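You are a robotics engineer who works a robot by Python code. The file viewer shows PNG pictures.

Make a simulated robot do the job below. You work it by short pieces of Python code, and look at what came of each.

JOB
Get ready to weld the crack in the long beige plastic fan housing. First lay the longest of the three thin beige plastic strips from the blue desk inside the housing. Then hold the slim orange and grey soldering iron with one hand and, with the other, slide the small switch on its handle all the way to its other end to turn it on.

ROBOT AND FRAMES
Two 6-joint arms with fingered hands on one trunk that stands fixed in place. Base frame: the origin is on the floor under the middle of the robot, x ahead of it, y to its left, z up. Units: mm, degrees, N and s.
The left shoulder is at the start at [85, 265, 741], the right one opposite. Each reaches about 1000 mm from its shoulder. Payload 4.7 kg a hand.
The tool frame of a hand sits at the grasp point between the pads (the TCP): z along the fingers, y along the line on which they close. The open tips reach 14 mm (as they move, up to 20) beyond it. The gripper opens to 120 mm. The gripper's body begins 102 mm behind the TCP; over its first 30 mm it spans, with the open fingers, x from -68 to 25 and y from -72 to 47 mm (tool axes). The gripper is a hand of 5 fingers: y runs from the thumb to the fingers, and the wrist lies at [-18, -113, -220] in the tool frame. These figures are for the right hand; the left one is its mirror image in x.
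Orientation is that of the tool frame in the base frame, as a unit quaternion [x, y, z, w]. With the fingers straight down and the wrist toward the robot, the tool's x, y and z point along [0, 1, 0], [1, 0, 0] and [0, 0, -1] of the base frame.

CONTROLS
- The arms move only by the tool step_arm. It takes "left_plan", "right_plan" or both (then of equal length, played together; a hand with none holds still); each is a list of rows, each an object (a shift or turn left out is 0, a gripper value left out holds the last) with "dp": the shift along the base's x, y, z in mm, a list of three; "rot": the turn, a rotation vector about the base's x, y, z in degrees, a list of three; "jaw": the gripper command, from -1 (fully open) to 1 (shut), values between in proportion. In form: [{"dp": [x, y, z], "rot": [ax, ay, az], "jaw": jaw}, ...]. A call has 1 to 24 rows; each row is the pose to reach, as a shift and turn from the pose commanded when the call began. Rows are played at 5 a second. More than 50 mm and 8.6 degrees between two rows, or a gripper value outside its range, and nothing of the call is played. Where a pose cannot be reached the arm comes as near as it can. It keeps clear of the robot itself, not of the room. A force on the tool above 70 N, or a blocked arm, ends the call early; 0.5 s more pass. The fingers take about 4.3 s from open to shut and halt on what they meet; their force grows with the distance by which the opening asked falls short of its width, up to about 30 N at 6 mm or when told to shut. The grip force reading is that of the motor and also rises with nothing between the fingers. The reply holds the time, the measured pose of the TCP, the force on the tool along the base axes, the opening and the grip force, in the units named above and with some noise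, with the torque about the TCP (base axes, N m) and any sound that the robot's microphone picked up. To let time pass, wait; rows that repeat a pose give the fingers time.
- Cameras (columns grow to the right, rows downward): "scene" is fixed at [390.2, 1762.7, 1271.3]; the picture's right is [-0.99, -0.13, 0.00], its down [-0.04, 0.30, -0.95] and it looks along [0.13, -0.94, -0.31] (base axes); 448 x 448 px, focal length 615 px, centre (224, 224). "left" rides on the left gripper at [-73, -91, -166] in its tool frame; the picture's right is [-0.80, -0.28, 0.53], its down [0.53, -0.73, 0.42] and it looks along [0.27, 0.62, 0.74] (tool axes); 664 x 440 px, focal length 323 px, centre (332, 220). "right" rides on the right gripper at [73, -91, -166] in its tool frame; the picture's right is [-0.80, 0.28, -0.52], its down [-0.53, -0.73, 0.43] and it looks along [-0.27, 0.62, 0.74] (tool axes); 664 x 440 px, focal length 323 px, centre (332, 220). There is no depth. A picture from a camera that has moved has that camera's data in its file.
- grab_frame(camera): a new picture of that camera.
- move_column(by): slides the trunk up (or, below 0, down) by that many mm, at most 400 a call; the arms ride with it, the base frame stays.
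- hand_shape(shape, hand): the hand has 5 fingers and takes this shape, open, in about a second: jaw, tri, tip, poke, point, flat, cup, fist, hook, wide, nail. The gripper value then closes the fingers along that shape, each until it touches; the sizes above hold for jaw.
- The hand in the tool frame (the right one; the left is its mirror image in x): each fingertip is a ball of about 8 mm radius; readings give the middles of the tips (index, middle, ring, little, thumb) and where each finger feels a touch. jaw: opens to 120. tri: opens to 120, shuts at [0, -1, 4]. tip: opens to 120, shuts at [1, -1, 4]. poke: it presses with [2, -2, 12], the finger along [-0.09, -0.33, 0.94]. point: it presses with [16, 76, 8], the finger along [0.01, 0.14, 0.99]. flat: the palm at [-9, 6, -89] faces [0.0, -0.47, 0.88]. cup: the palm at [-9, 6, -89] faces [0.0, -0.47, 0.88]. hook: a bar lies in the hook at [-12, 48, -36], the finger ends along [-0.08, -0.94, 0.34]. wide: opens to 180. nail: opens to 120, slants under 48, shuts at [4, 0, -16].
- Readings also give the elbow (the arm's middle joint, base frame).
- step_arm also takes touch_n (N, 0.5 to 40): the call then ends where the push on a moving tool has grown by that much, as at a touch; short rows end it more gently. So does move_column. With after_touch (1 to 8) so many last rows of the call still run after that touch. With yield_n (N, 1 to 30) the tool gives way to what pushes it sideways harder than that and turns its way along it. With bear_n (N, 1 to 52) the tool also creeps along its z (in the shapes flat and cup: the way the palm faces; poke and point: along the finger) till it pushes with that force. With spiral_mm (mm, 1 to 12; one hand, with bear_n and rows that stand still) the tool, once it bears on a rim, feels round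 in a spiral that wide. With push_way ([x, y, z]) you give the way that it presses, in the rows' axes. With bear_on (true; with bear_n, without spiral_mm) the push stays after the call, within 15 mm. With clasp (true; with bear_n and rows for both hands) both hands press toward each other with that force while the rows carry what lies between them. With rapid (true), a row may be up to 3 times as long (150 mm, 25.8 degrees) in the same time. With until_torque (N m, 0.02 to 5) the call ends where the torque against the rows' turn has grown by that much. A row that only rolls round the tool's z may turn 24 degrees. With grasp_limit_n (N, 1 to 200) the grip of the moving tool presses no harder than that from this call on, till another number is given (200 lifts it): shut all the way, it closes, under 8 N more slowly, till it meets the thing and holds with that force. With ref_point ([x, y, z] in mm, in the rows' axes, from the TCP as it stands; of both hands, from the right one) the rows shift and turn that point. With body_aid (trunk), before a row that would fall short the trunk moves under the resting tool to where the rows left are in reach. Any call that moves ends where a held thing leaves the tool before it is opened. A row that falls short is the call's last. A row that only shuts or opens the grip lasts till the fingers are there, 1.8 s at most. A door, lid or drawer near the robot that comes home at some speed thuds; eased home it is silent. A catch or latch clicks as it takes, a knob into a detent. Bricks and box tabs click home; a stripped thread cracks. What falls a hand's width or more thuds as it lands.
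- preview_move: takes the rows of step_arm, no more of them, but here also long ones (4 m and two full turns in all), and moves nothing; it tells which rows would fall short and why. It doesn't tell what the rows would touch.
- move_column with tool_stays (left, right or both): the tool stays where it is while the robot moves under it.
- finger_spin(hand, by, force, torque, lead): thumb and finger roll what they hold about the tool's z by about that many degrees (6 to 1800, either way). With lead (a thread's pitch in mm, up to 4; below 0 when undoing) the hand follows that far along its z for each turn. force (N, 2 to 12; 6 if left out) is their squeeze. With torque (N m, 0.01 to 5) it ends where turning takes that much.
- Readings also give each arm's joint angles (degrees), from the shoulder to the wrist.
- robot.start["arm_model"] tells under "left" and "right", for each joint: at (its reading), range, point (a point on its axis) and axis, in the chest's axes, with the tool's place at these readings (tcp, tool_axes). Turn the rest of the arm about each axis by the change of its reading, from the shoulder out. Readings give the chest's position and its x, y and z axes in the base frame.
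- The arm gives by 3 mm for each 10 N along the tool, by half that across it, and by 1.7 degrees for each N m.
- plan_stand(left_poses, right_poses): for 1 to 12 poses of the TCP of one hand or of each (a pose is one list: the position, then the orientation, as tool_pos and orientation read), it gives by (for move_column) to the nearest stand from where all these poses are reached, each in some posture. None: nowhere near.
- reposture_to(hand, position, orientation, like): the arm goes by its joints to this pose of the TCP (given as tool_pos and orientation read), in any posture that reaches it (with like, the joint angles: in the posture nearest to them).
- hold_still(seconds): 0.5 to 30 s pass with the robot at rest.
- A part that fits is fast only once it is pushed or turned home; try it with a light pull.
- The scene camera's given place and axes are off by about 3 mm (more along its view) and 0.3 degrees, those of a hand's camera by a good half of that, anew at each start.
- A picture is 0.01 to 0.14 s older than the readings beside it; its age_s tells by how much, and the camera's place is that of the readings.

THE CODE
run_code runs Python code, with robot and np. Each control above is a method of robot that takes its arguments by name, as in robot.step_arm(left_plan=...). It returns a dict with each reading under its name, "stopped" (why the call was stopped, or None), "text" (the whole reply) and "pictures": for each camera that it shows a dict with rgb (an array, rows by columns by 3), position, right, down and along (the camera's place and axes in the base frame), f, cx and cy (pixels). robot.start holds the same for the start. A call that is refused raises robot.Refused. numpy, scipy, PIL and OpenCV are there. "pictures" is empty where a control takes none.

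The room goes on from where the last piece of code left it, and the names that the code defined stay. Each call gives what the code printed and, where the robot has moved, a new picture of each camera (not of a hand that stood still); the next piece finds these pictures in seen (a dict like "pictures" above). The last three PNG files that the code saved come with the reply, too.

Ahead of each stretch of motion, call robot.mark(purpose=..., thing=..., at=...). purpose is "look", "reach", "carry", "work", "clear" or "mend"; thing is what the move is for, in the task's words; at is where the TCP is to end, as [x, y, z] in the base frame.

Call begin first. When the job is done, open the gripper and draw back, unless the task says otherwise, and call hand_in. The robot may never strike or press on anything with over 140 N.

Request:
begin()

```text
The code runs in /workdir/runs/start0.
time_s: 0.0
left_tool_pos: [395.3, 471.9, 908.9]
left_orientation: [0.707, 0.707, -0.001, -0.001]
left_ft_force: [-0.1, 0.5, -0.6]
left_ft_torque: [-0.03, 0.01, 0.02]
left_width: 119.7
left_grasp_force: 0.0
left_shape: jaw
left_fingertips: [[-6.5, 68.1, 3.7], [12.9, 67.7, 5.4], [33.1, 69.3, -0.3], [51.4, 67.6, -22.0], [0.1, -69.2, 3.0]]
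left_joint angles: [41.3, 124.9, 0.0, 110.4, 120.5, -82.3, 28.6]
left_elbow: [23.5, 618.0, 972.6]
right_tool_pos: [704.3, 7.6, 1038.9]
right_orientation: [0.707, 0.707, -0.001, 0.0]
right_ft_force: [-0.1, -0.4, -0.1]
right_ft_torque: [0.02, 0.0, 0.0]
right_width: 119.6
right_grasp_force: 0.0
right_shape: jaw
right_fingertips: [[7.7, 67.6, 4.4], [-13.4, 68.1, 4.9], [-32.6, 69.5, -0.5], [-51.3, 66.8, -22.4], [-0.1, -68.1, 3.0]]
right_joint angles: [123.3, 10.2, 0.0, 32.4, 14.3, -115.0, 23.9]
right_elbow: [423.6, -132.1, 1003.2]
trunk travel left (down, up): [-212.0, 728.0]
chest position: [3.2, 1.8, 734.7]
chest axes: [[1.0, 0.0004, -0.0032], [-0.0004, 1.0, -0.0024], [0.0032, 0.0024, 1.0]]
at 0 s; pictures: scene, right, left
```

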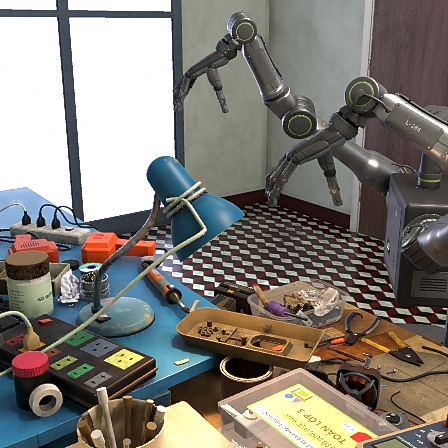

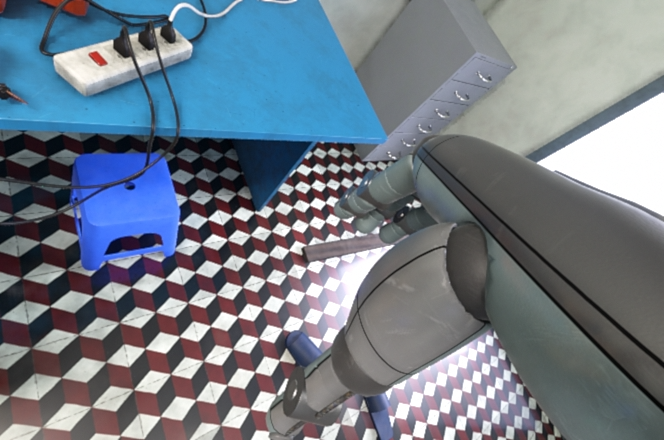

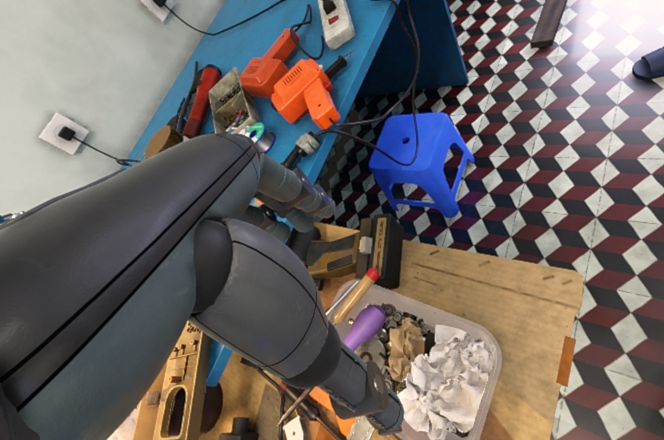

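```python
from PIL import Image
import numpy as np, json
print(robot.start.keys())
P=robot.start['pictures']
for k,v in P.items():
    print(k,{a:(b if a!='rgb' else b.shape) for a,b in v.items()})
print(robot.start['arm_model'])
im=Image.fromarray(P['scene']['rgb'])
im.resize((1344,1344),Image.LANCZOS).save('s0.png')
im.crop((110,220,340,420)).resize((1380,1200),Image.BICUBIC).save('s1.png')
Image.fromarray(P['left']['rgb']).resize((1328,880),Image.LANCZOS).save('l0.png')
```

```text
dict_keys(['stopped', 'text', 'time_s', 'left_tool_pos', 'left_orientation', 'left_ft_force', 'left_ft_torque', 'left_width', 'left_grasp_force', 'left_shape', 'left_fingertips', 'left_joint angles', 'left_elbow', 'right_tool_pos', 'right_orientation', 'right_ft_force', 'right_ft_torque', 'right_width', 'right_grasp_force', 'right_shape', 'right_fingertips', 'right_joint angles', 'right_elbow', 'trunk travel left (down, up)', 'chest position', 'chest axes', 'pictures', 'arm_model'])
scene {'position': array([ 390.2, 1762.7, 1271.3]), 'right': array([-0.991 , -0.1339,  0.    ]), 'down': array([-0.0409,  0.3027, -0.9522]), 'along': array([ 0.1275, -0.9436, -0.3054]), 'f': 615.4, 'cx': 224.0, 'cy': 224.0, 'age_s': 0.027, 'rgb': (448, 448, 3)}
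right {'position': array([ 613.4,   81.2, 1205.6]), 'right': array([ 0.2804, -0.8024,  0.5267]), 'down': array([-0.7326, -0.5335, -0.4227]), 'along': array([ 0.6202, -0.2674, -0.7374]), 'f': 322.9, 'cx': 332.0, 'cy': 220.0, 'age_s': 0.024, 'rgb': (440, 664, 3)}
left {'position': array([ 303.5,  399.7, 1076.9]), 'right': array([-0.2812, -0.8031, -0.5252]), 'down': array([-0.7316,  0.5337, -0.4242]), 'along': array([ 0.621 ,  0.2649, -0.7377]), 'f': 322.9, 'cx': 332.0, 'cy': 220.0, 'age_s': 0.043, 'rgb': (440, 664, 3)}
{'left': {'at': [41.26, 124.87, 0.0, 110.35, 120.48, -82.29, 28.56], 'range': [[-66.0, 170.0], [-23.0, 147.0], [0.0, 0.0], [2.0, 144.0], [-164.0, 164.0], [-115.0, 115.0], [-172.0, 172.0]], 'point': [[67.6, 189.5, 1.0], [82.3, 263.4, 6.5], [56.5, 371.2, 70.7], [20.4, 616.4, 240.9], [103.4, 590.0, 306.9], [274.8, 484.3, 399.6], [308.1, 484.5, 355.8]], 'axis': [[0.001, -0.9546, -0.2978], [0.7497, -0.1964, 0.632], [0.0, 0.0, 0.0], [0.6303, 0.5032, -0.5913], [-0.7731, 0.4768, -0.4183], [-0.3813, -0.8764, -0.2943], [-0.606, -0.0034, 0.7954]], 'slides': [False, False, False, False, False, False, False], 'tcp': [389.4, 467.4, 179.8], 'tool_axes': [[0.0012, 1.0, 0.0052], [1.0, -0.0012, 0.0053], [0.0053, 0.0052, -1.0]]}, 'right': {'at': [123.35, 10.19, 0.0, 32.37, 14.34, -114.96, 23.92], 'range': [[-66.0, 170.0], [-23.0, 147.0], [0.0, 0.0], [2.0, 144.0], [-164.0, 164.0], [-115.0, 115.0], [-172.0, 172.0]], 'point': [[67.6, -193.0, 0.1], [86.2, -258.4, 33.1], [192.2, -223.0, 95.6], [421.6, -132.4, 267.5], [493.1, -96.3, 341.7], [582.5, -15.4, 527.8], [615.9, -15.3, 484.0]], 'axis': [[-0.0009, -0.956, 0.2933], [0.5523, -0.245, -0.7968], [0.0, 0.0, 0.0], [0.1006, -0.9293, 0.3554], [0.4032, 0.3647, 0.8393], [0.3228, -0.9149, 0.2425], [0.6061, 0.0031, -0.7954]], 'slides': [False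, False, False, False, False, False, False], 'tcp': [697.1, 3.2, 308.2], 'tool_axes': [[-0.0003, 1.0, 0.0036], [1.0, 0.0002, 0.0054], [0.0054, 0.0036, -1.0]]}}
at 0 s; pictures: s0.png, s1.png, l0.png
```

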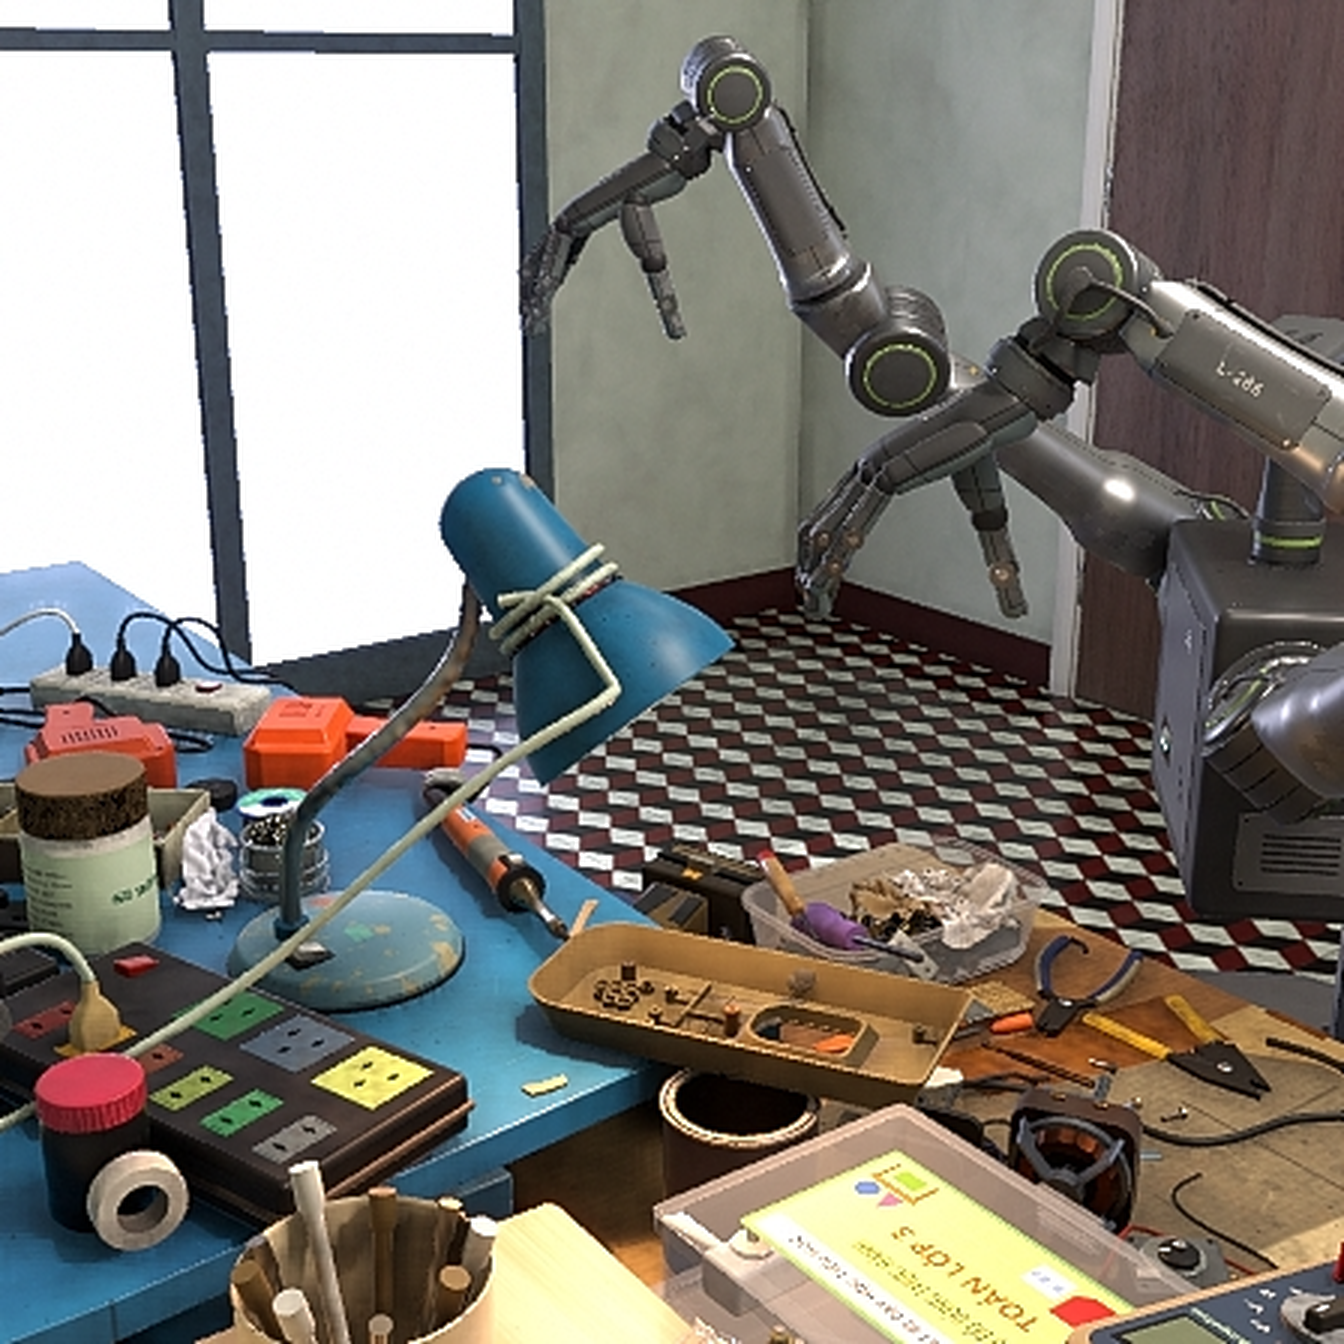

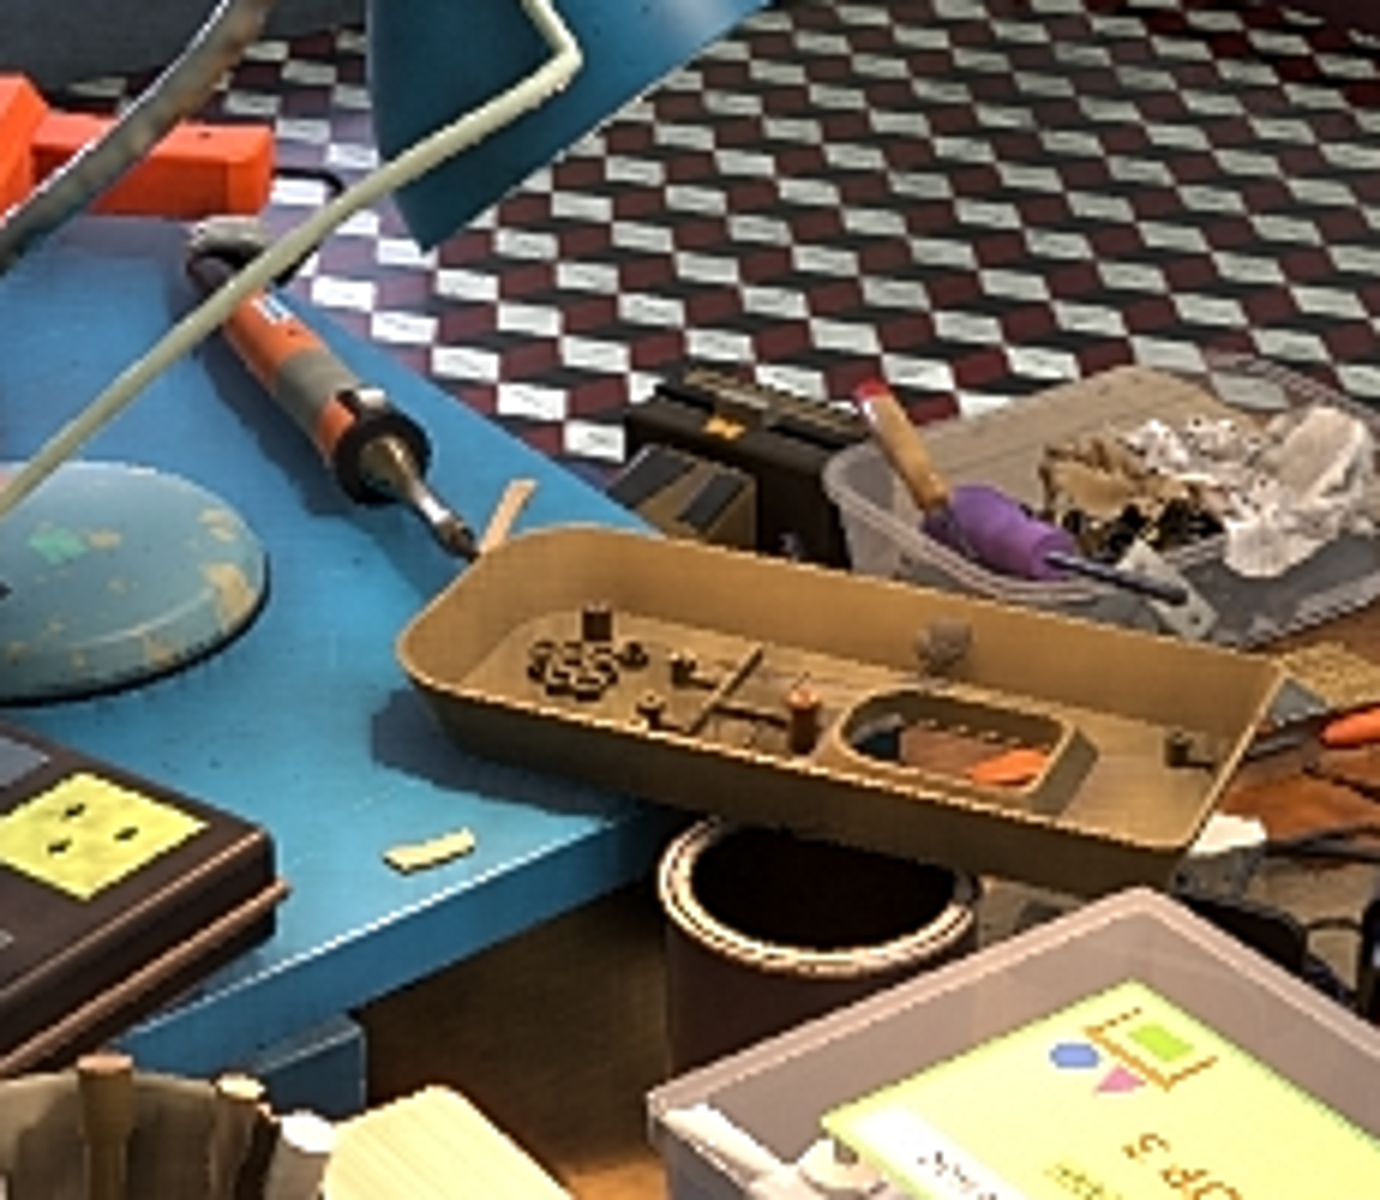

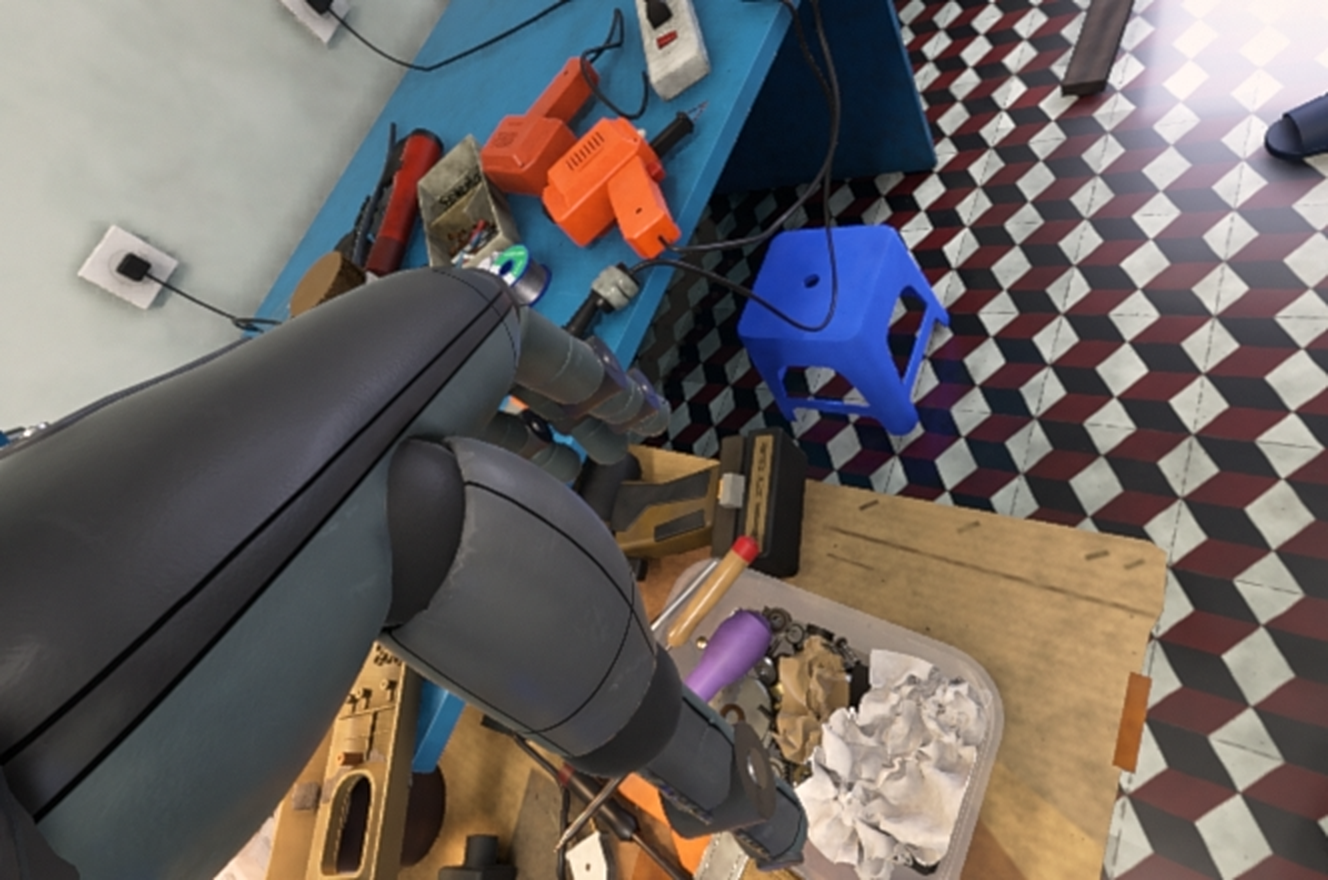

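```python
from scipy.spatial.transform import Rotation as Rot
import cv2
def ray(c,u,v):
    d=np.array(c['along'])+np.array(c['right'])*(u-c['cx'])/c['f']+np.array(c['down'])*(v-c['cy'])/c['f']
    return np.array(c['position'],float),d/np.linalg.norm(d)
def tri(*obs):
    A=np.zeros((3,3));b=np.zeros(3);rs=[]
    for c,u,v in obs:
        o,d=ray(c,u,v);M=np.eye(3)-np.outer(d,d);A+=M;b+=M@o;rs.append((o,M))
    p=np.linalg.solve(A,b)
    return p.round(1),[round(float(np.linalg.norm(M@(p-o))),1) for o,M in rs]
def onz(c,u,v,z):
    o,d=ray(c,u,v);return (o+d*(z-o[2])/d[2]).round(1)
def proj(c,p):
    q=np.array(p,float)-c['position'];z=q@c['along']
    return np.stack([c['cx']+c['f']*(q@c['right'])/z,c['cy']+c['f']*(q@c['down'])/z],-1)
def crop(c,box,s,name):
    im=Image.fromarray(c['rgb']).crop(box);im=im.resize((int(im.width*s),int(im.height*s)),Image.BICUBIC);im.save(name)
S0,L0,R0=P['scene'],P['left'],P['right']
print('red switch',tri((S0,209/3,687/3),(L0,667/2,40/2),(R0,98,58.5)))
print('red cap',tri((S0,765/3,857/3),(L0,747/2,545/2)))
print('solder spool',tri((S0,272/3,801/3),(L0,510/2,265/2)))
print('grey plug',tri((S0,110+228/6,220+235/6),(L0,615/2,287/2)))
print('gun handle hole',tri((S0,110+205/6,220+134/6),(L0,638/2,211/2)))
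print('orange post',tri((S0,110+803/6,220+695/6),(L0,345/2,758/2)))
print('grey blob',tri((S0,110+943/6,220+645/6),(L0,305/2,796/2)))
print('desk corner',tri((S0,78/3,562/3),(R0,386,137)))
crop(L0,(100,280,300,440),6,'l1.png')
```

```text
red switch (array([975.4, 353.3, 782.1]), [3.0, 4.9, 3.3])
red cap (array([491.8, 500.6, 721.9]), [0.9, 0.9])
solder spool (array([836.1, 586.5, 780. ]), [1.8, 1.8])
grey plug (array([730.6, 502.8, 769.4]), [4.3, 4.3])
gun handle hole (array([753. , 453.8, 793.5]), [1.7, 1.7])
orange post (array([483.9, 818.3, 765.5]), [0.6, 0.6])
grey blob (array([451.8, 821.9, 789.3]), [8.9, 8.9])
desk corner (array([1319.2, -137.3,  758. ]), [1.3, 1.3])
at 0 s; pictures: l1.png
```

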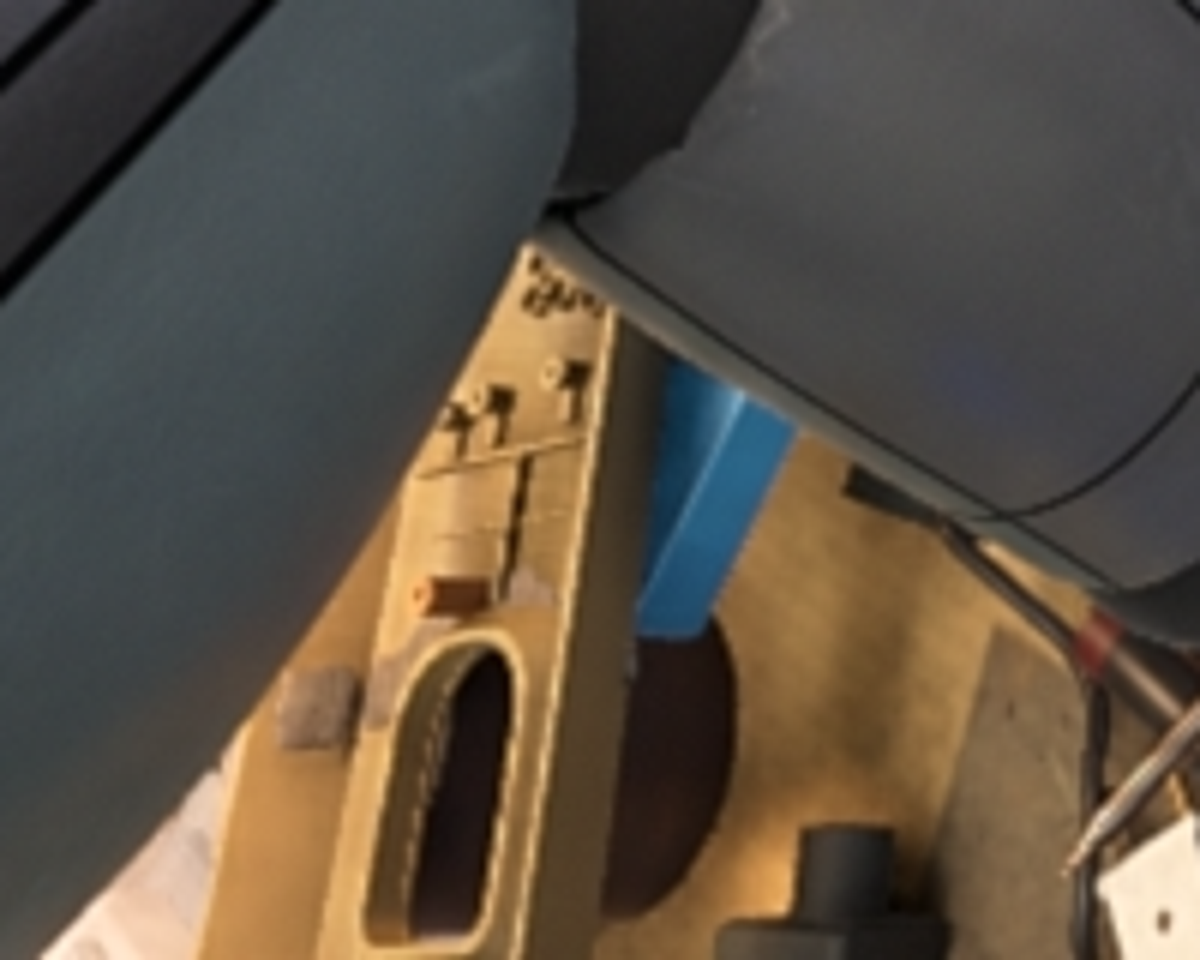

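```python
def avg(cam,n=6):
    fs=[robot.grab_frame(camera=cam) for i in range(n)]
    cs=[f['pictures'][cam] for f in fs]
    c=dict(cs[-1]);c['rgb']=np.mean([x['rgb'].astype(float) for x in cs],0).round().astype(np.uint8)
    for k in ['position','right','down','along']: c[k]=np.mean([x[k] for x in cs],0)
    return c
S0=avg('scene',8)
def ortho(c,z,xr,yr,s,name,grid=50):
    # picture: up = +x, left = +y
    xs=np.arange(xr[1],xr[0],-1/s);ys=np.arange(yr[1],yr[0],-1/s)
    Y,X=np.meshgrid(ys,xs);p=np.stack([X,Y,np.full_like(X,z)],-1)
    uv=proj(c,p).astype(np.float32)
    im=cv2.remap(c['rgb'],uv[...,0]-0.5,uv[...,1]-0.5,cv2.INTER_CUBIC)
    im=np.ascontiguousarray(im);ov=im.copy()
    for x in range(int(np.ceil(xr[0]/grid)*grid),int(xr[1]),grid):
        r=int((xr[1]-x)*s);cv2.line(ov,(0,r),(im.shape[1],r),(255,255,255),1);cv2.putText(im,str(x),(2,r-2),0,0.5,(255,255,0),1);cv2.putText(ov,str(x),(2,r-2),0,0.5,(255,255,0),1)
    for y in range(int(np.ceil(yr[0]/grid)*grid),int(yr[1]),grid):
        r=int((yr[1]-y)*s);cv2.line(ov,(r,0),(r,im.shape[0]),(255,255,255),1);cv2.putText(im,str(y),(r+2,14),0,0.5,(255,255,0),1);cv2.putText(ov,str(y),(r+2,14),0,0.5,(255,255,0),1)
    im=cv2.addWeighted(im,0.7,ov,0.3,0)
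    Image.fromarray(im).save(name)
ortho(S0,752,(300,950),(350,1100),1.7,'o.png')
f=lambda u,v,z=752:onz(S0,110+u/6,220+v/6,z)
print('strip A',f(523,482),f(487,550))
print('strip B',f(388,862),f(472,842))
print('iron tip',f(475,555,755),'collar',f(385,455,770),'rear',f(215,280,765))
print('housing rim',f(400,650,790),f(560,530,790),f(1285,665,790),f(1180,850,790))
print('lamp base',f(268,570),f(0,700))
crop(S0,(130,245,220,325),14,'s1.png')
crop(S0,(60,140,260,350),6,'s2.png')
```

```text
strip A [593.3 658.9 752. ] [595.7 710.9 752. ]
strip B [587.  902.2 752. ] [566.5 888.9 752. ]
iron tip [597.6 721.  755. ] collar [634.5 682.7 770. ] rear [731.7 528.2 765. ]
housing rim [593.1 853.4 790. ] [561.5 771.6 790. ] [348.4 829.3 790. ] [376.5 932.8 790. ]
lamp base [661.5 734.2 752. ] [718.8 828.1 752. ]
at 0 s; pictures: o.png, s1.png, s2.png
```

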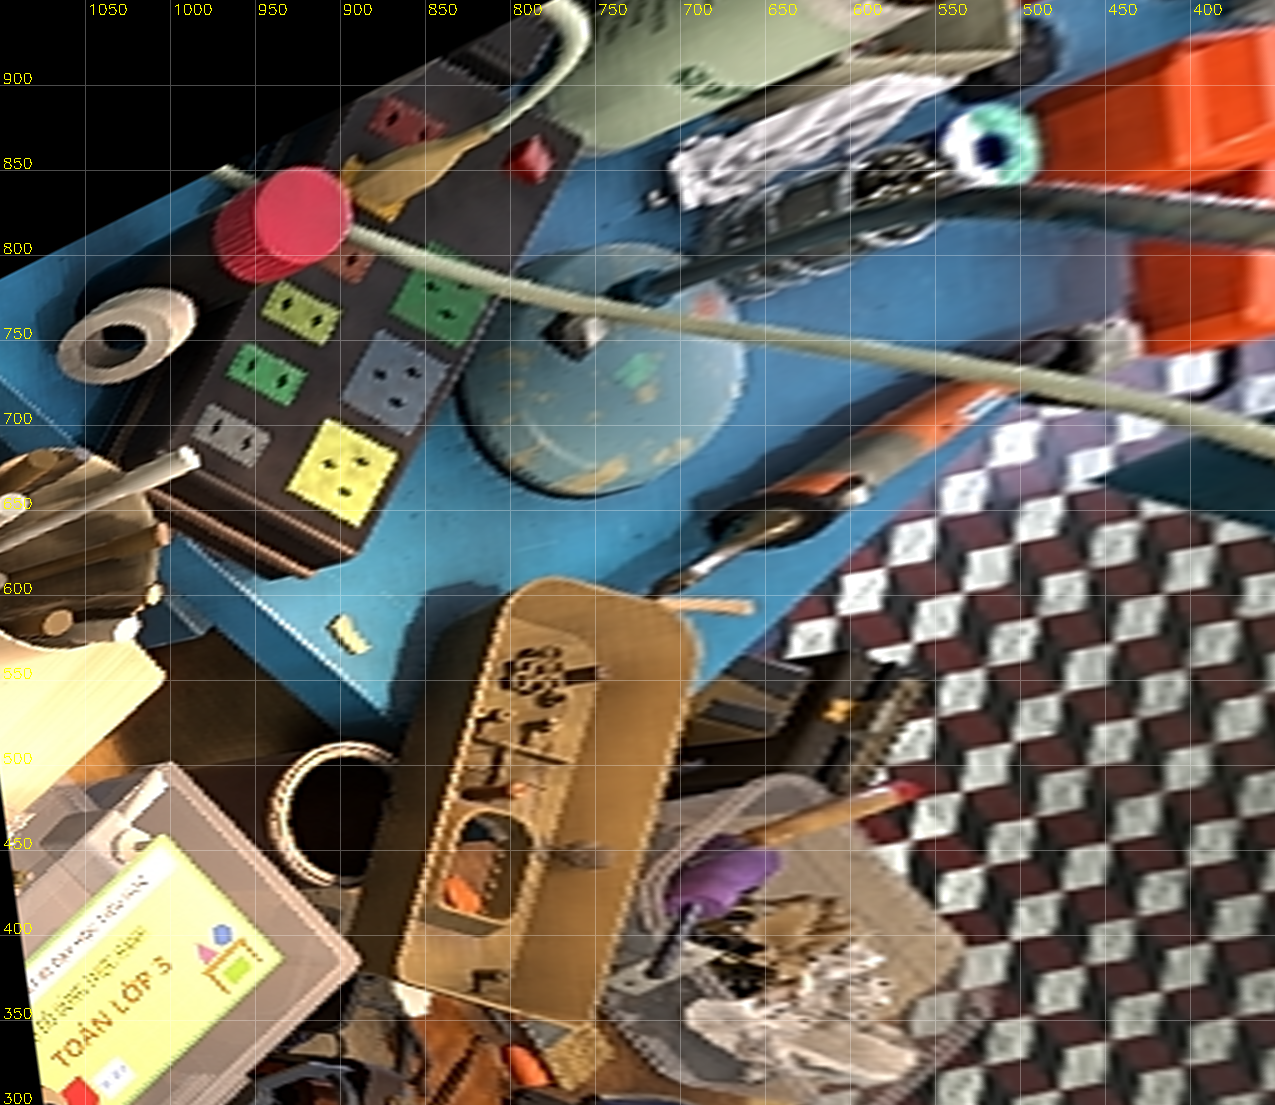

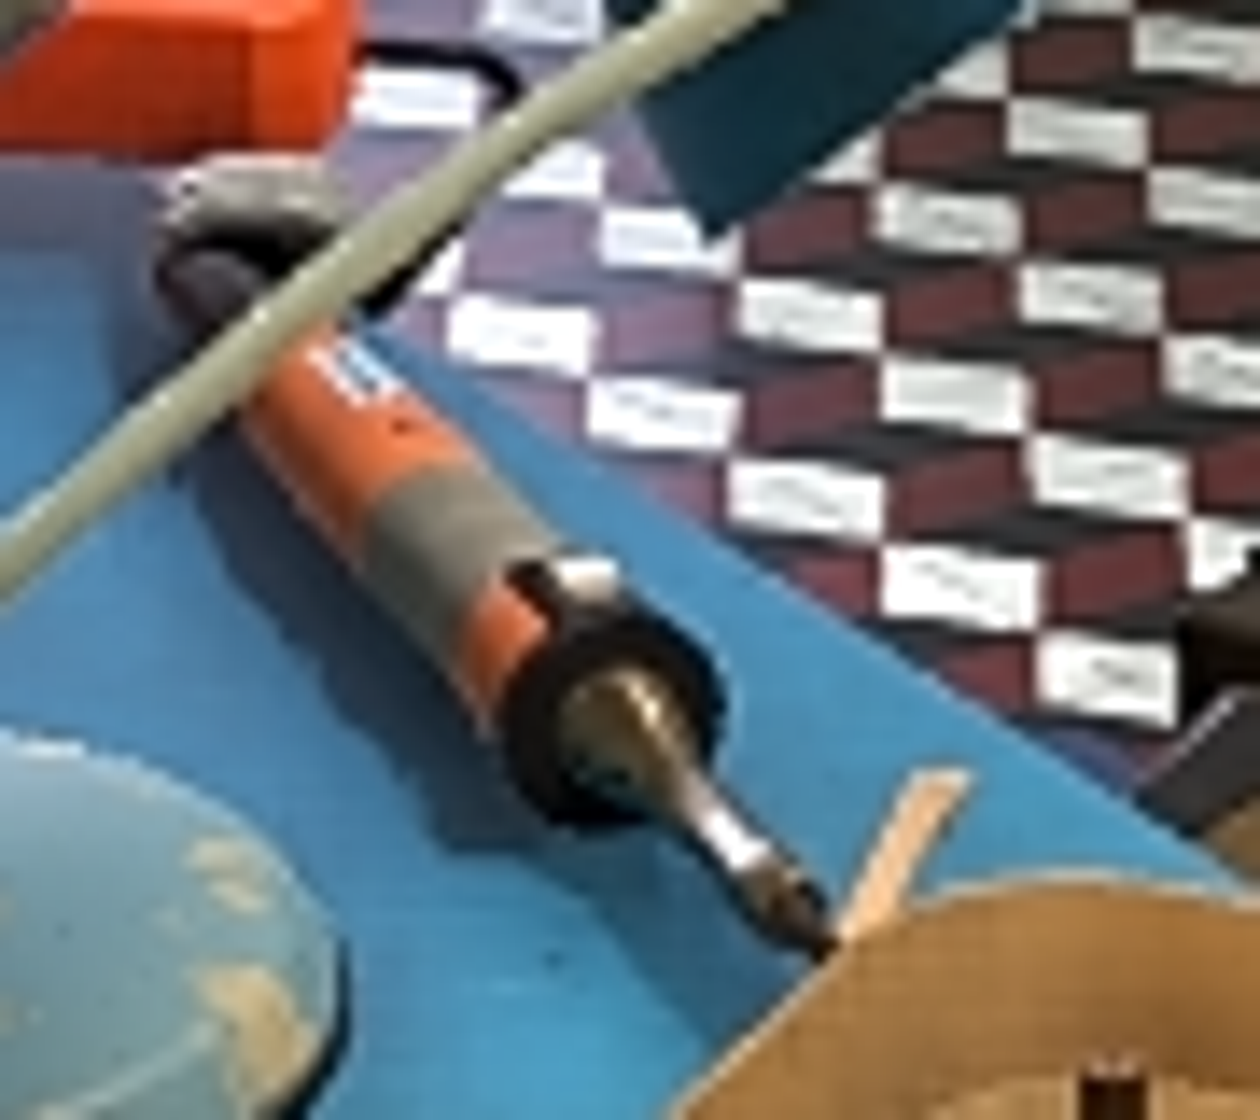

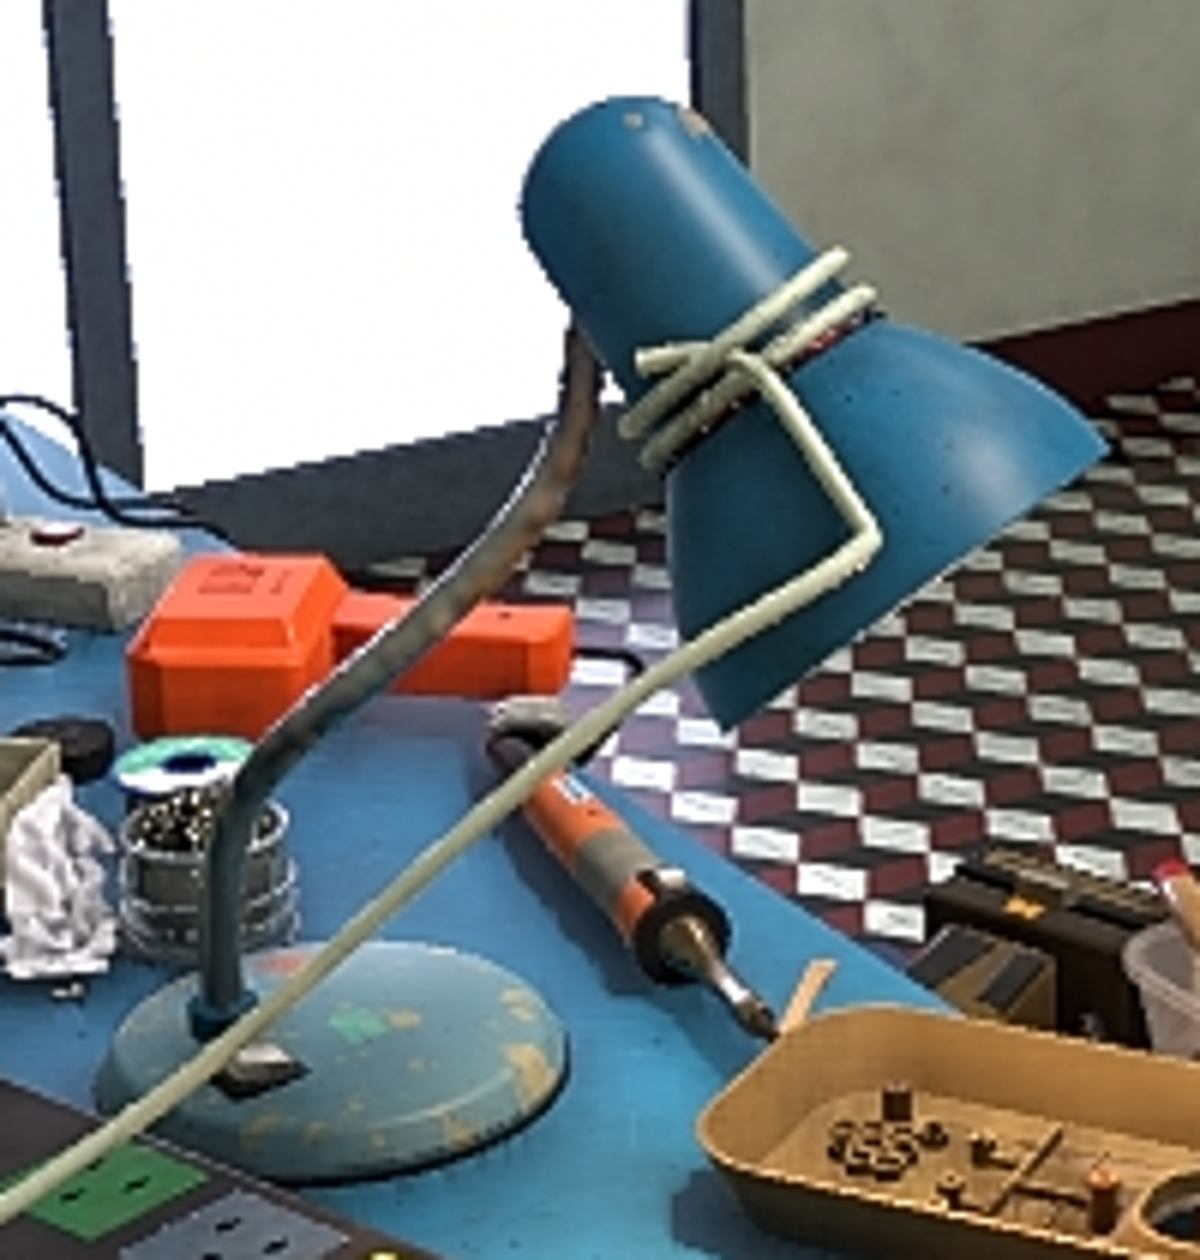

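```python
L0=avg('left',4)
crop(L0,(0,160,160,260),8,'l1.png')
def ony(c,u,v,y):
    o,d=ray(c,u,v);return (o+d*(y-o[1])/d[1]).round(1)
g=lambda u,v,y:ony(S0,60+u/6,140+v/6,y)
for y in (650,700,750,800,850,900):
    pts=[g(725,730,y),g(1108,450,y),g(630,97,y),g(845,255,y)]
    print(y,[ (p.tolist(),proj(L0,p).round().tolist()) for p in pts])
print(onz(S0,60+222/6,140+1020/6,775))
```

```text
650 [([626.6, 650.0, 829.4], [216.0, 222.0]), ([501.0, 650.0, 930.8], [136.0, 276.0]), ([652.2, 650.0, 1040.0], [41.0, 110.0]), ([584.6, 650.0, 991.4], [82.0, 182.0])]
700 [([615.9, 700.0, 849.2], [179.0, 241.0]), ([496.0, 700.0, 946.1], [84.0, 302.0]), ([640.4, 700.0, 1050.4], [-5.0, 141.0]), ([575.9, 700.0, 1004.0], [34.0, 211.0])]
750 [([605.3, 750.0, 869.1], [141.0, 260.0]), ([491.0, 750.0, 961.4], [32.0, 328.0]), ([628.7, 750.0, 1060.8], [-52.0, 174.0]), ([567.2, 750.0, 1016.6], [-15.0, 241.0])]
800 [([594.7, 800.0, 888.9], [101.0, 281.0]), ([486.0, 800.0, 976.7], [-20.0, 355.0]), ([616.9, 800.0, 1071.2], [-99.0, 206.0]), ([558.4, 800.0, 1029.2], [-65.0, 271.0])]
850 [([584.1, 850.0, 908.8], [60.0, 302.0]), ([481.1, 850.0, 992.0], [-74.0, 382.0]), ([605.1, 850.0, 1081.5], [-146.0, 239.0]), ([549.7, 850.0, 1041.8], [-115.0, 301.0])]
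900 [([573.5, 900.0, 928.7], [17.0, 324.0]), ([476.1, 900.0, 1007.3], [-127.0, 409.0]), ([593.3, 900.0, 1091.9], [-194.0, 272.0]), ([540.9, 900.0, 1054.3], [-165.0, 332.0])]
[759.5 773.8 775. ]
at 0 s; pictures: l1.png
```

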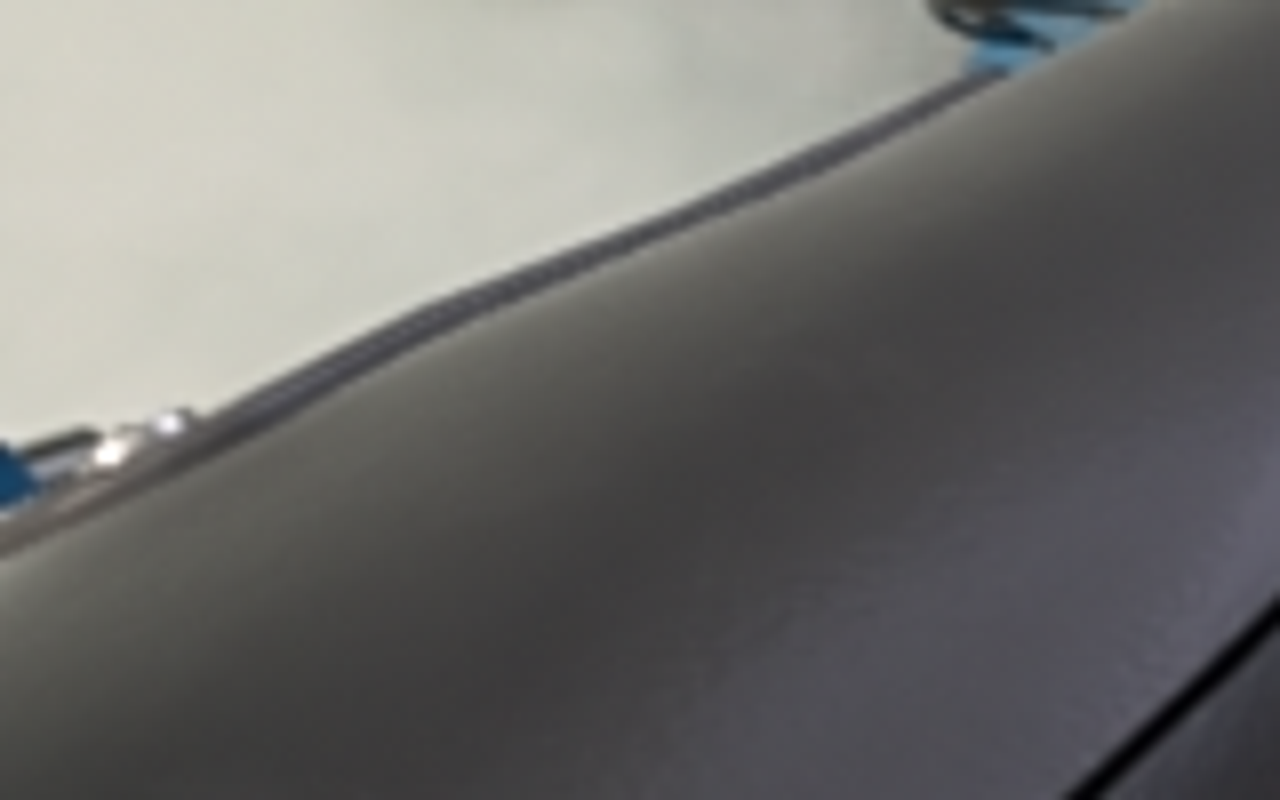

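```python
print(tri((S0,60+590/6,140+335/6),(L0,5,217)))
st=robot.start
def upd(r):
    global st
    st=dict(st);st.update({k:v for k,v in r.items()});return r
def pose(h): return np.array(st[h+'_tool_pos'],float),Rot.from_quat(st[h+'_orientation'])
RD=Rot.from_matrix(np.array([[0,1,0],[1,0,0],[0,0,-1]]).T)
def Rz(a): return Rot.from_euler('z',a,degrees=True)
def Rv(ax,a): ax=np.array(ax,float);return Rot.from_rotvec(ax/np.linalg.norm(ax)*np.radians(a))
cmd={h:pose(h) for h in ('left','right')}
def rows_to(h,p,R=None,jaw=None,n=None,via=None,v=40,w=7,jaw0=None):
    p0,R0_=cmd[h];p=np.array(p,float);R=R0_ if R is None else R
    rv=(R*R0_.inv()).as_rotvec(degrees=True)
    ctrl=[p0]+([np.array(x,float) for x in via] if via else [])+[p]
    def bez(t):
        c=list(ctrl)
        while len(c)>1:c=[a*(1-t)+b*t for a,b in zip(c[:-1],c[1:])]
        return c[0]
    def mk(n):
        ts=np.arange(0,n+1)/n;ts=0.35*ts+0.65*(3*ts**2-2*ts**3)
        return ts,np.array([bez(t) for t in ts])
    if n is None:
        for n in range(1,25):
            ts,ps=mk(n)
            if np.linalg.norm(np.diff(ps,axis=0),axis=1).max()<=v and np.diff(ts).max()*np.linalg.norm(rv)<=w:break
    ts,ps=mk(n);rows=[]
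    for t,q in zip(ts[1:],ps[1:]):
        r={'dp':(q-p0).round(2).tolist(),'rot':(rv*t).round(3).tolist()}
        if jaw is not None:r['jaw']=float(jaw if jaw0 is None else jaw0+(jaw-jaw0)*t)
        rows.append(r)
    return rows
def show(hs=('left',)):
    print('t',st['time_s'],'stopped',st['stopped'])
    for h in hs:
        for k in st:
            if k.startswith(h): print(' ',k,st[k])
    for k in st:
        if 'sound' in k: print(k,st[k])
def go(h,p,R=None,jaw=None,n=None,via=None,v=40,w=7,jaw0=None,**kw):
    rows=rows_to(h,p,R,jaw,n,via,v,w,jaw0)
    r=upd(robot.step_arm(**{h+'_plan':rows},**kw))
    cmd[h]=(np.array(p,float),cmd[h][1] if R is None else R) if not r['stopped'] and 'bear_n' not in kw else (pose(h)[0],cmd[h][1] if R is None else pose(h)[1])
    print(r['text']);return r
def pv(h,p,R):
    p0,R0_=cmd[h]
    return robot.preview_move(**{h+'_plan':[{'dp':(np.array(p)-p0).tolist(),'rot':(R*R0_.inv()).as_rotvec(degrees=True).tolist()}]})['text']
print(pv('left',[495,625,890],Rz(20)*RD))
print(pv('left',[594,685,745],Rz(0)*RD))
print(pv('left',[520,810,780],Rz(60)*RD))
print(pv('left',[520,810,780],Rz(0)*RD))
print(pv('left',[690,590,765],Rz(33)*RD))
print(pv('right',[640,670,790],Rz(60)*RD))
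```

```text
(array([ 633.5,  788.7, 1002.4]), [1.5, 1.5])
every row is in reach
left fingertips at the last pose, as now bent (base frame): [[560.0, 641.0, 888.0], [553.0, 659.0, 887.0], [548.0, 678.0, 892.0], [540.0, 695.0, 914.0], [429.0, 600.0, 889.0]]
left hand would fall short: row 1 (row 1: the arm can't take that pose from this posture; short by 263.0 mm and 0.0 degrees; another posture of the arm reaches the last pose; with body_aid the robot looks for a place from which the rows are in reach)
left fingertips at the last pose, as now bent (base frame): [[661.0, 677.0, 743.0], [661.0, 697.0, 742.0], [662.0, 717.0, 747.0], [660.0, 735.0, 769.0], [524.0, 684.0, 744.0]]
left hand would fall short: row 1 (row 1: the arm can't take that pose from this posture; short by 335.0 mm and 52.0 degrees; another posture of the arm reaches the last pose; with body_aid the robot looks for a place from which the rows are in reach)
left fingertips at the last pose, as now bent (base frame): [[559.0, 864.0, 778.0], [542.0, 874.0, 777.0], [525.0, 885.0, 782.0], [508.0, 892.0, 804.0], [484.0, 749.0, 779.0]]
left hand would fall short: row 1 (row 1: the arm can't take that pose from this posture; short by 352.0 mm and 0.0 degrees; another posture of the arm reaches the last pose; with body_aid the robot looks for a place from which the rows are in reach)
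left fingertips at the last pose, as now bent (base frame): [[587.0, 802.0, 778.0], [587.0, 822.0, 777.0], [588.0, 842.0, 782.0], [586.0, 860.0, 804.0], [450.0, 809.0, 779.0]]
left hand would fall short: row 1 (row 1: joint 2 at its end (1 is at the shoulder); short by 125.0 mm and 12.0 degrees; the last pose is in reach with the trunk moved by 50.0 mm; with body_aid the robot looks for a place from which the rows are in reach)
left fingertips at the last pose, as now bent (base frame): [[750.0, 620.0, 763.0], [739.0, 637.0, 762.0], [729.0, 654.0, 767.0], [717.0, 668.0, 790.0], [631.0, 551.0, 764.0]]
right hand would fall short: row 1 (row 1: the arm would meet the robot's body; short by 647.0 mm and 55.0 degrees; no clear posture reaches the last pose from here; with body_aid the robot looks for a place from which the rows are in reach)
right fingertips at the last pose, as now bent (base frame): [[666.0, 732.0, 786.0], [683.0, 722.0, 785.0], [701.0, 713.0, 790.0], [716.0, 702.0, 812.0], [604.0, 610.0, 787.0]]
at 0 s; pictures: scene
```

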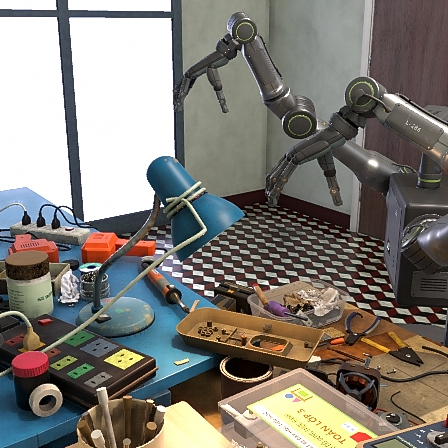

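```python
from scipy.optimize import least_squares
AM=robot.start['arm_model']
CH0=np.array(robot.start['chest position']);CA=np.array(robot.start['chest axes']).T
IDX=[0,1,3,4,5,6]
def fk(h,q,dz=0,allp=False):
    m=AM[h];Rm=np.eye(3);t=np.zeros(3);pts=[]
    for i in range(7):
        pt=np.array(m['point'][i]);pts.append(Rm@pt+t)
        if i==2:continue
        Ri=Rot.from_rotvec(np.array(m['axis'][i])*np.radians(q[i]-m['at'][i])).as_matrix()
        t=t+Rm@(pt-Ri@pt);Rm=Rm@Ri
    o=CH0+[0,0,dz]
    p=CA@(Rm@np.array(m['tcp'])+t)+o;R=CA@Rm@np.array(m['tool_axes']).T
    if allp:return [CA@x+o for x in pts]+[p]
    return p,Rot.from_matrix(R)
def ik(h,p,R,q0,dz=0):
    def full(x):q=np.zeros(7);q[IDX]=x;return q
    def res(x):
        pp,RR=fk(h,full(x),dz);return np.r_[pp-p,(RR*R.inv()).as_rotvec(degrees=True)*5]
    rg=np.array(AM[h]['range'])[IDX]
    s=least_squares(res,np.clip(np.array(q0)[IDX],rg[:,0]+.01,rg[:,1]-.01),bounds=(rg[:,0],rg[:,1]),max_nfev=60)
    return full(s.x),np.linalg.norm(s.fun)
def track(h,q,dz0,p1,R1,dz1,n=8):
    p0,R0_=fk(h,q,dz0);rv=(R1*R0_.inv()).as_rotvec();e=0
    for t in np.linspace(0,1,n+1)[1:]:
        q,ee=ik(h,p0+(np.array(p1)-p0)*t,Rot.from_rotvec(rv*t)*R0_,q,dz0+(dz1-dz0)*t);e=max(e,ee)
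    return q,e
ql=np.array(st['left_joint angles']);qr=np.array(st['right_joint angles'])
print(fk('left',ql)[0],fk('right',qr)[0])
for dz in (0,100,200,300,400,500):
    print('dz',dz)
    q,e=track('left',ql,0,*fk('left',ql),dz);print('  stay',q.round(),round(e,1))
    for nm,p,R in [('look',[495,625,890],Rz(20)*RD),('strip',[594,685,745],RD),('place',[520,810,780],Rz(60)*RD),('iron',[690,590,765],Rz(33)*RD)]:
        q,e=track('left',q,dz,p,R,dz);print('  ',nm,q.round(),round(e,1),fk('left',q,dz,True)[3].round())
```

```text
[392.67629963 469.51241797 912.19008531] [ 701.49518607    5.58146953 1040.27214707]
dz 0
  stay [ 41. 125.   0. 110. 120. -82.  29.] 0
   look [ 13. 130.   0.  88. 116. -69.  24.] 0.0 [  69.  593. 1013.]
   strip [-27. 136.   0.  73. 160. -44. -29.] 0.0 [ 183.  572. 1010.]
   place [-17. 131.   0.  72. 107. -60.  50.] 0.0 [ 146.  594. 1000.]
   iron [-25. 147.   0.  87. 130. -29.  36.] 63.2 [ 205.  510. 1058.]
dz 100
  stay [ 45. 110.   0. 123. 108. -90.  42.] 32.5
   look [ 25. 110.   0. 100.  94. -81.  36.] 16.2 [100. 664. 995.]
   strip [ 27.  85.   0.  84.  83. -78.   2.] 0.0 [183. 682. 830.]
   place [ 21.  94.   0.  84.  62. -90.  54.] 0.0 [143. 687. 885.]
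   iron [  51.   59.    0.   89.   36. -109.   34.] 0.0 [356. 587. 756.]
dz 200
  stay [ 29. 110.   0. 134.  97. -79.  51.] 55.8
   look [ 10. 110.   0. 106.  89. -69.  42.] 31.5 [ 102.  666. 1087.]
   strip [ 17.  80.   0.  87.  79. -69.   2.] 0.0 [164. 682. 882.]
   place [  9.  91.   0.  88.  59. -80.  61.] 0.0 [125. 692. 949.]
   iron [  40.   56.    0.   92.   34. -101.   37.] 0.0 [324. 589. 793.]
dz 300
  stay [  8. 110.   0. 143.  77. -66.  63.] 58.8
   look [ -7. 110.   0. 112.  78. -53.  52.] 28.1 [ 103.  669. 1178.]
   strip [ 12.  72.   0.  86.  72. -63.  -0.] 0.0 [158. 670. 917.]
   place [  6.  82.   0.  88.  49. -77.  62.] 0.0 [123. 688. 977.]
   iron [ 32.  51.   0.  91.  29. -92.  37.] 0.0 [296. 576. 834.]
dz 400
  stay [-18. 110.   0. 144.  48. -49.  75.] 58.9
   look [-17. 102.   0. 116.  61. -46.  60.] 8.1 [  84.  686. 1219.]
   strip [ 10.  63.   0.  81.  66. -58.  -6.] 0.0 [159. 644. 950.]
   place [  4.  71.   0.  85.  39. -73.  61.] 0.0 [124. 669. 997.]
   iron [ 26.  45.   0.  87.  23. -82.  36.] 0.0 [274. 551. 882.]
dz 500
  stay [-22.  85.   0. 141.  40. -56.  58.] 58.9
   look [ -9.  77.   0. 113.  48. -60.  48.] 0.0 [  65.  683. 1135.]
   strip [ 10.  54.   0.  71.  62. -52. -16.] 0.0 [168. 608. 994.]
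   place [  5.  60.   0.  77.  30. -66.  57.] 0.0 [ 132.  636. 1027.]
   iron [ 22.  38.   0.  78.  18. -71.  34.] 0.0 [261. 519. 942.]
at 0 s; pictures: none, as the robot has not moved
```

```python
for dz in (300,400):
    print('dz',dz)
    q=ql
    for nm,p,R in [('look',[500,625,930],Rz(20)*RD),('strip',[594,685,745],RD),('place',[520,810,780],Rz(60)*RD),('iron',[690,590,765],Rz(33)*RD),('lift',[660,500,880],Rz(20)*RD),('hold',[620,150,850],Rz(-45)*RD),('hold',[600,130,850],Rz(-70)*RD),('hold',[560,100,850],Rz(-90)*RD)]:
        q,e=track('left',q,dz,p,R,dz);print('  ',nm,q.round(),round(e,1),fk('left',q,dz,True)[3].round())
    q=qr
    for nm,p,R in [('r',[690,100,950],Rz(45)*RD),('r',[690,170,870],Rz(70)*RD),('r',[690,170,870],Rz(100)*RD),('r',[690,170,870],Rz(100)*Rv([0,1,0],-30)*RD)]:
        q,e=track('right',q,dz,p,R,dz);print('  ',nm,q.round(),round(e,1),fk('right',q,dz,True)[3].round())
R0=avg('right',3)
crop(R0,(0,0,332,280),4,'r1.png');crop(L0,(280,0,480,200),5,'l1.png')
```

```text
dz 300
   look [ -0. 110.   0. 110.  83. -59.  47.] 41.5 [ 103.  668. 1182.]
   strip [ 12.  72.   0.  86.  72. -63.  -0.] 0.0 [158. 670. 917.]
   place [  6.  82.   0.  88.  49. -77.  62.] 0.0 [123. 688. 977.]
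   iron [ 32.  51.   0.  91.  29. -92.  37.] 0.0 [296. 576. 834.]
   lift [  39.   54.    0.  106.   41. -107.   36.] 0.0 [326. 581. 881.]
   hold [  46.   17.    0.  115.   47. -115.   -2.] 15.3 [415. 344. 778.]
   hold [  47.   17.    0.  110.   63. -115.  -17.] 17.0 [422. 343. 787.]
   hold [  46.   16.    0.  111.   75. -115.  -27.] 42.6 [416. 336. 777.]
   r [  71.   -9.    0.   84.   19. -112.   -4.] 35.8 [ 464. -106.  907.]
   r [  70.  -13.    0.   69.   28. -101.  -27.] 0.0 [448. -83. 892.]
   r [  78.   -9.    0.   49.   47. -102.  -54.] 0.0 [473. -93. 952.]
   r [ 66.  -5.   0.  57.  72. -90. -58.] 0.0 [ 467. -151.  875.]
dz 400
   look [-17. 110.   0. 114.  68. -43.  60.] 48.4 [ 101.  671. 1273.]
   strip [ 10.  63.   0.  81.  66. -58.  -6.] 0.0 [159. 644. 950.]
   place [  4.  71.   0.  85.  39. -73.  61.] 0.0 [124. 669. 997.]
   iron [ 26.  45.   0.  87.  23. -82.  36.] 0.0 [274. 551. 882.]
   lift [ 30.  48.   0. 106.  34. -98.  35.] 0.0 [291. 566. 915.]
   hold [  36.   10.    0.  114.   35. -111.  -13.] 0.0 [359. 309. 814.]
   hold [  38.   10.    0.  109.   50. -114.  -29.] 0.0 [372. 309. 825.]
   hold [  37.    9.    0.  108.   62. -115.  -41.] 32.4 [362. 305. 816.]
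   r [  60.  -14.    0.   86.   11. -106.  -11.] 41.7 [422. -95. 933.]
   r [ 60. -17.   0.  68.  22. -94. -34.] 0.0 [414. -80. 935.]
   r [ 70. -12.   0.  48.  41. -97. -61.] 0.0 [453. -92. 996.]
   r [ 60.  -6.   0.  52.  69. -86. -69.] 0.0 [ 445. -149.  936.]
at 0 s; pictures: r1.png, l1.png
```

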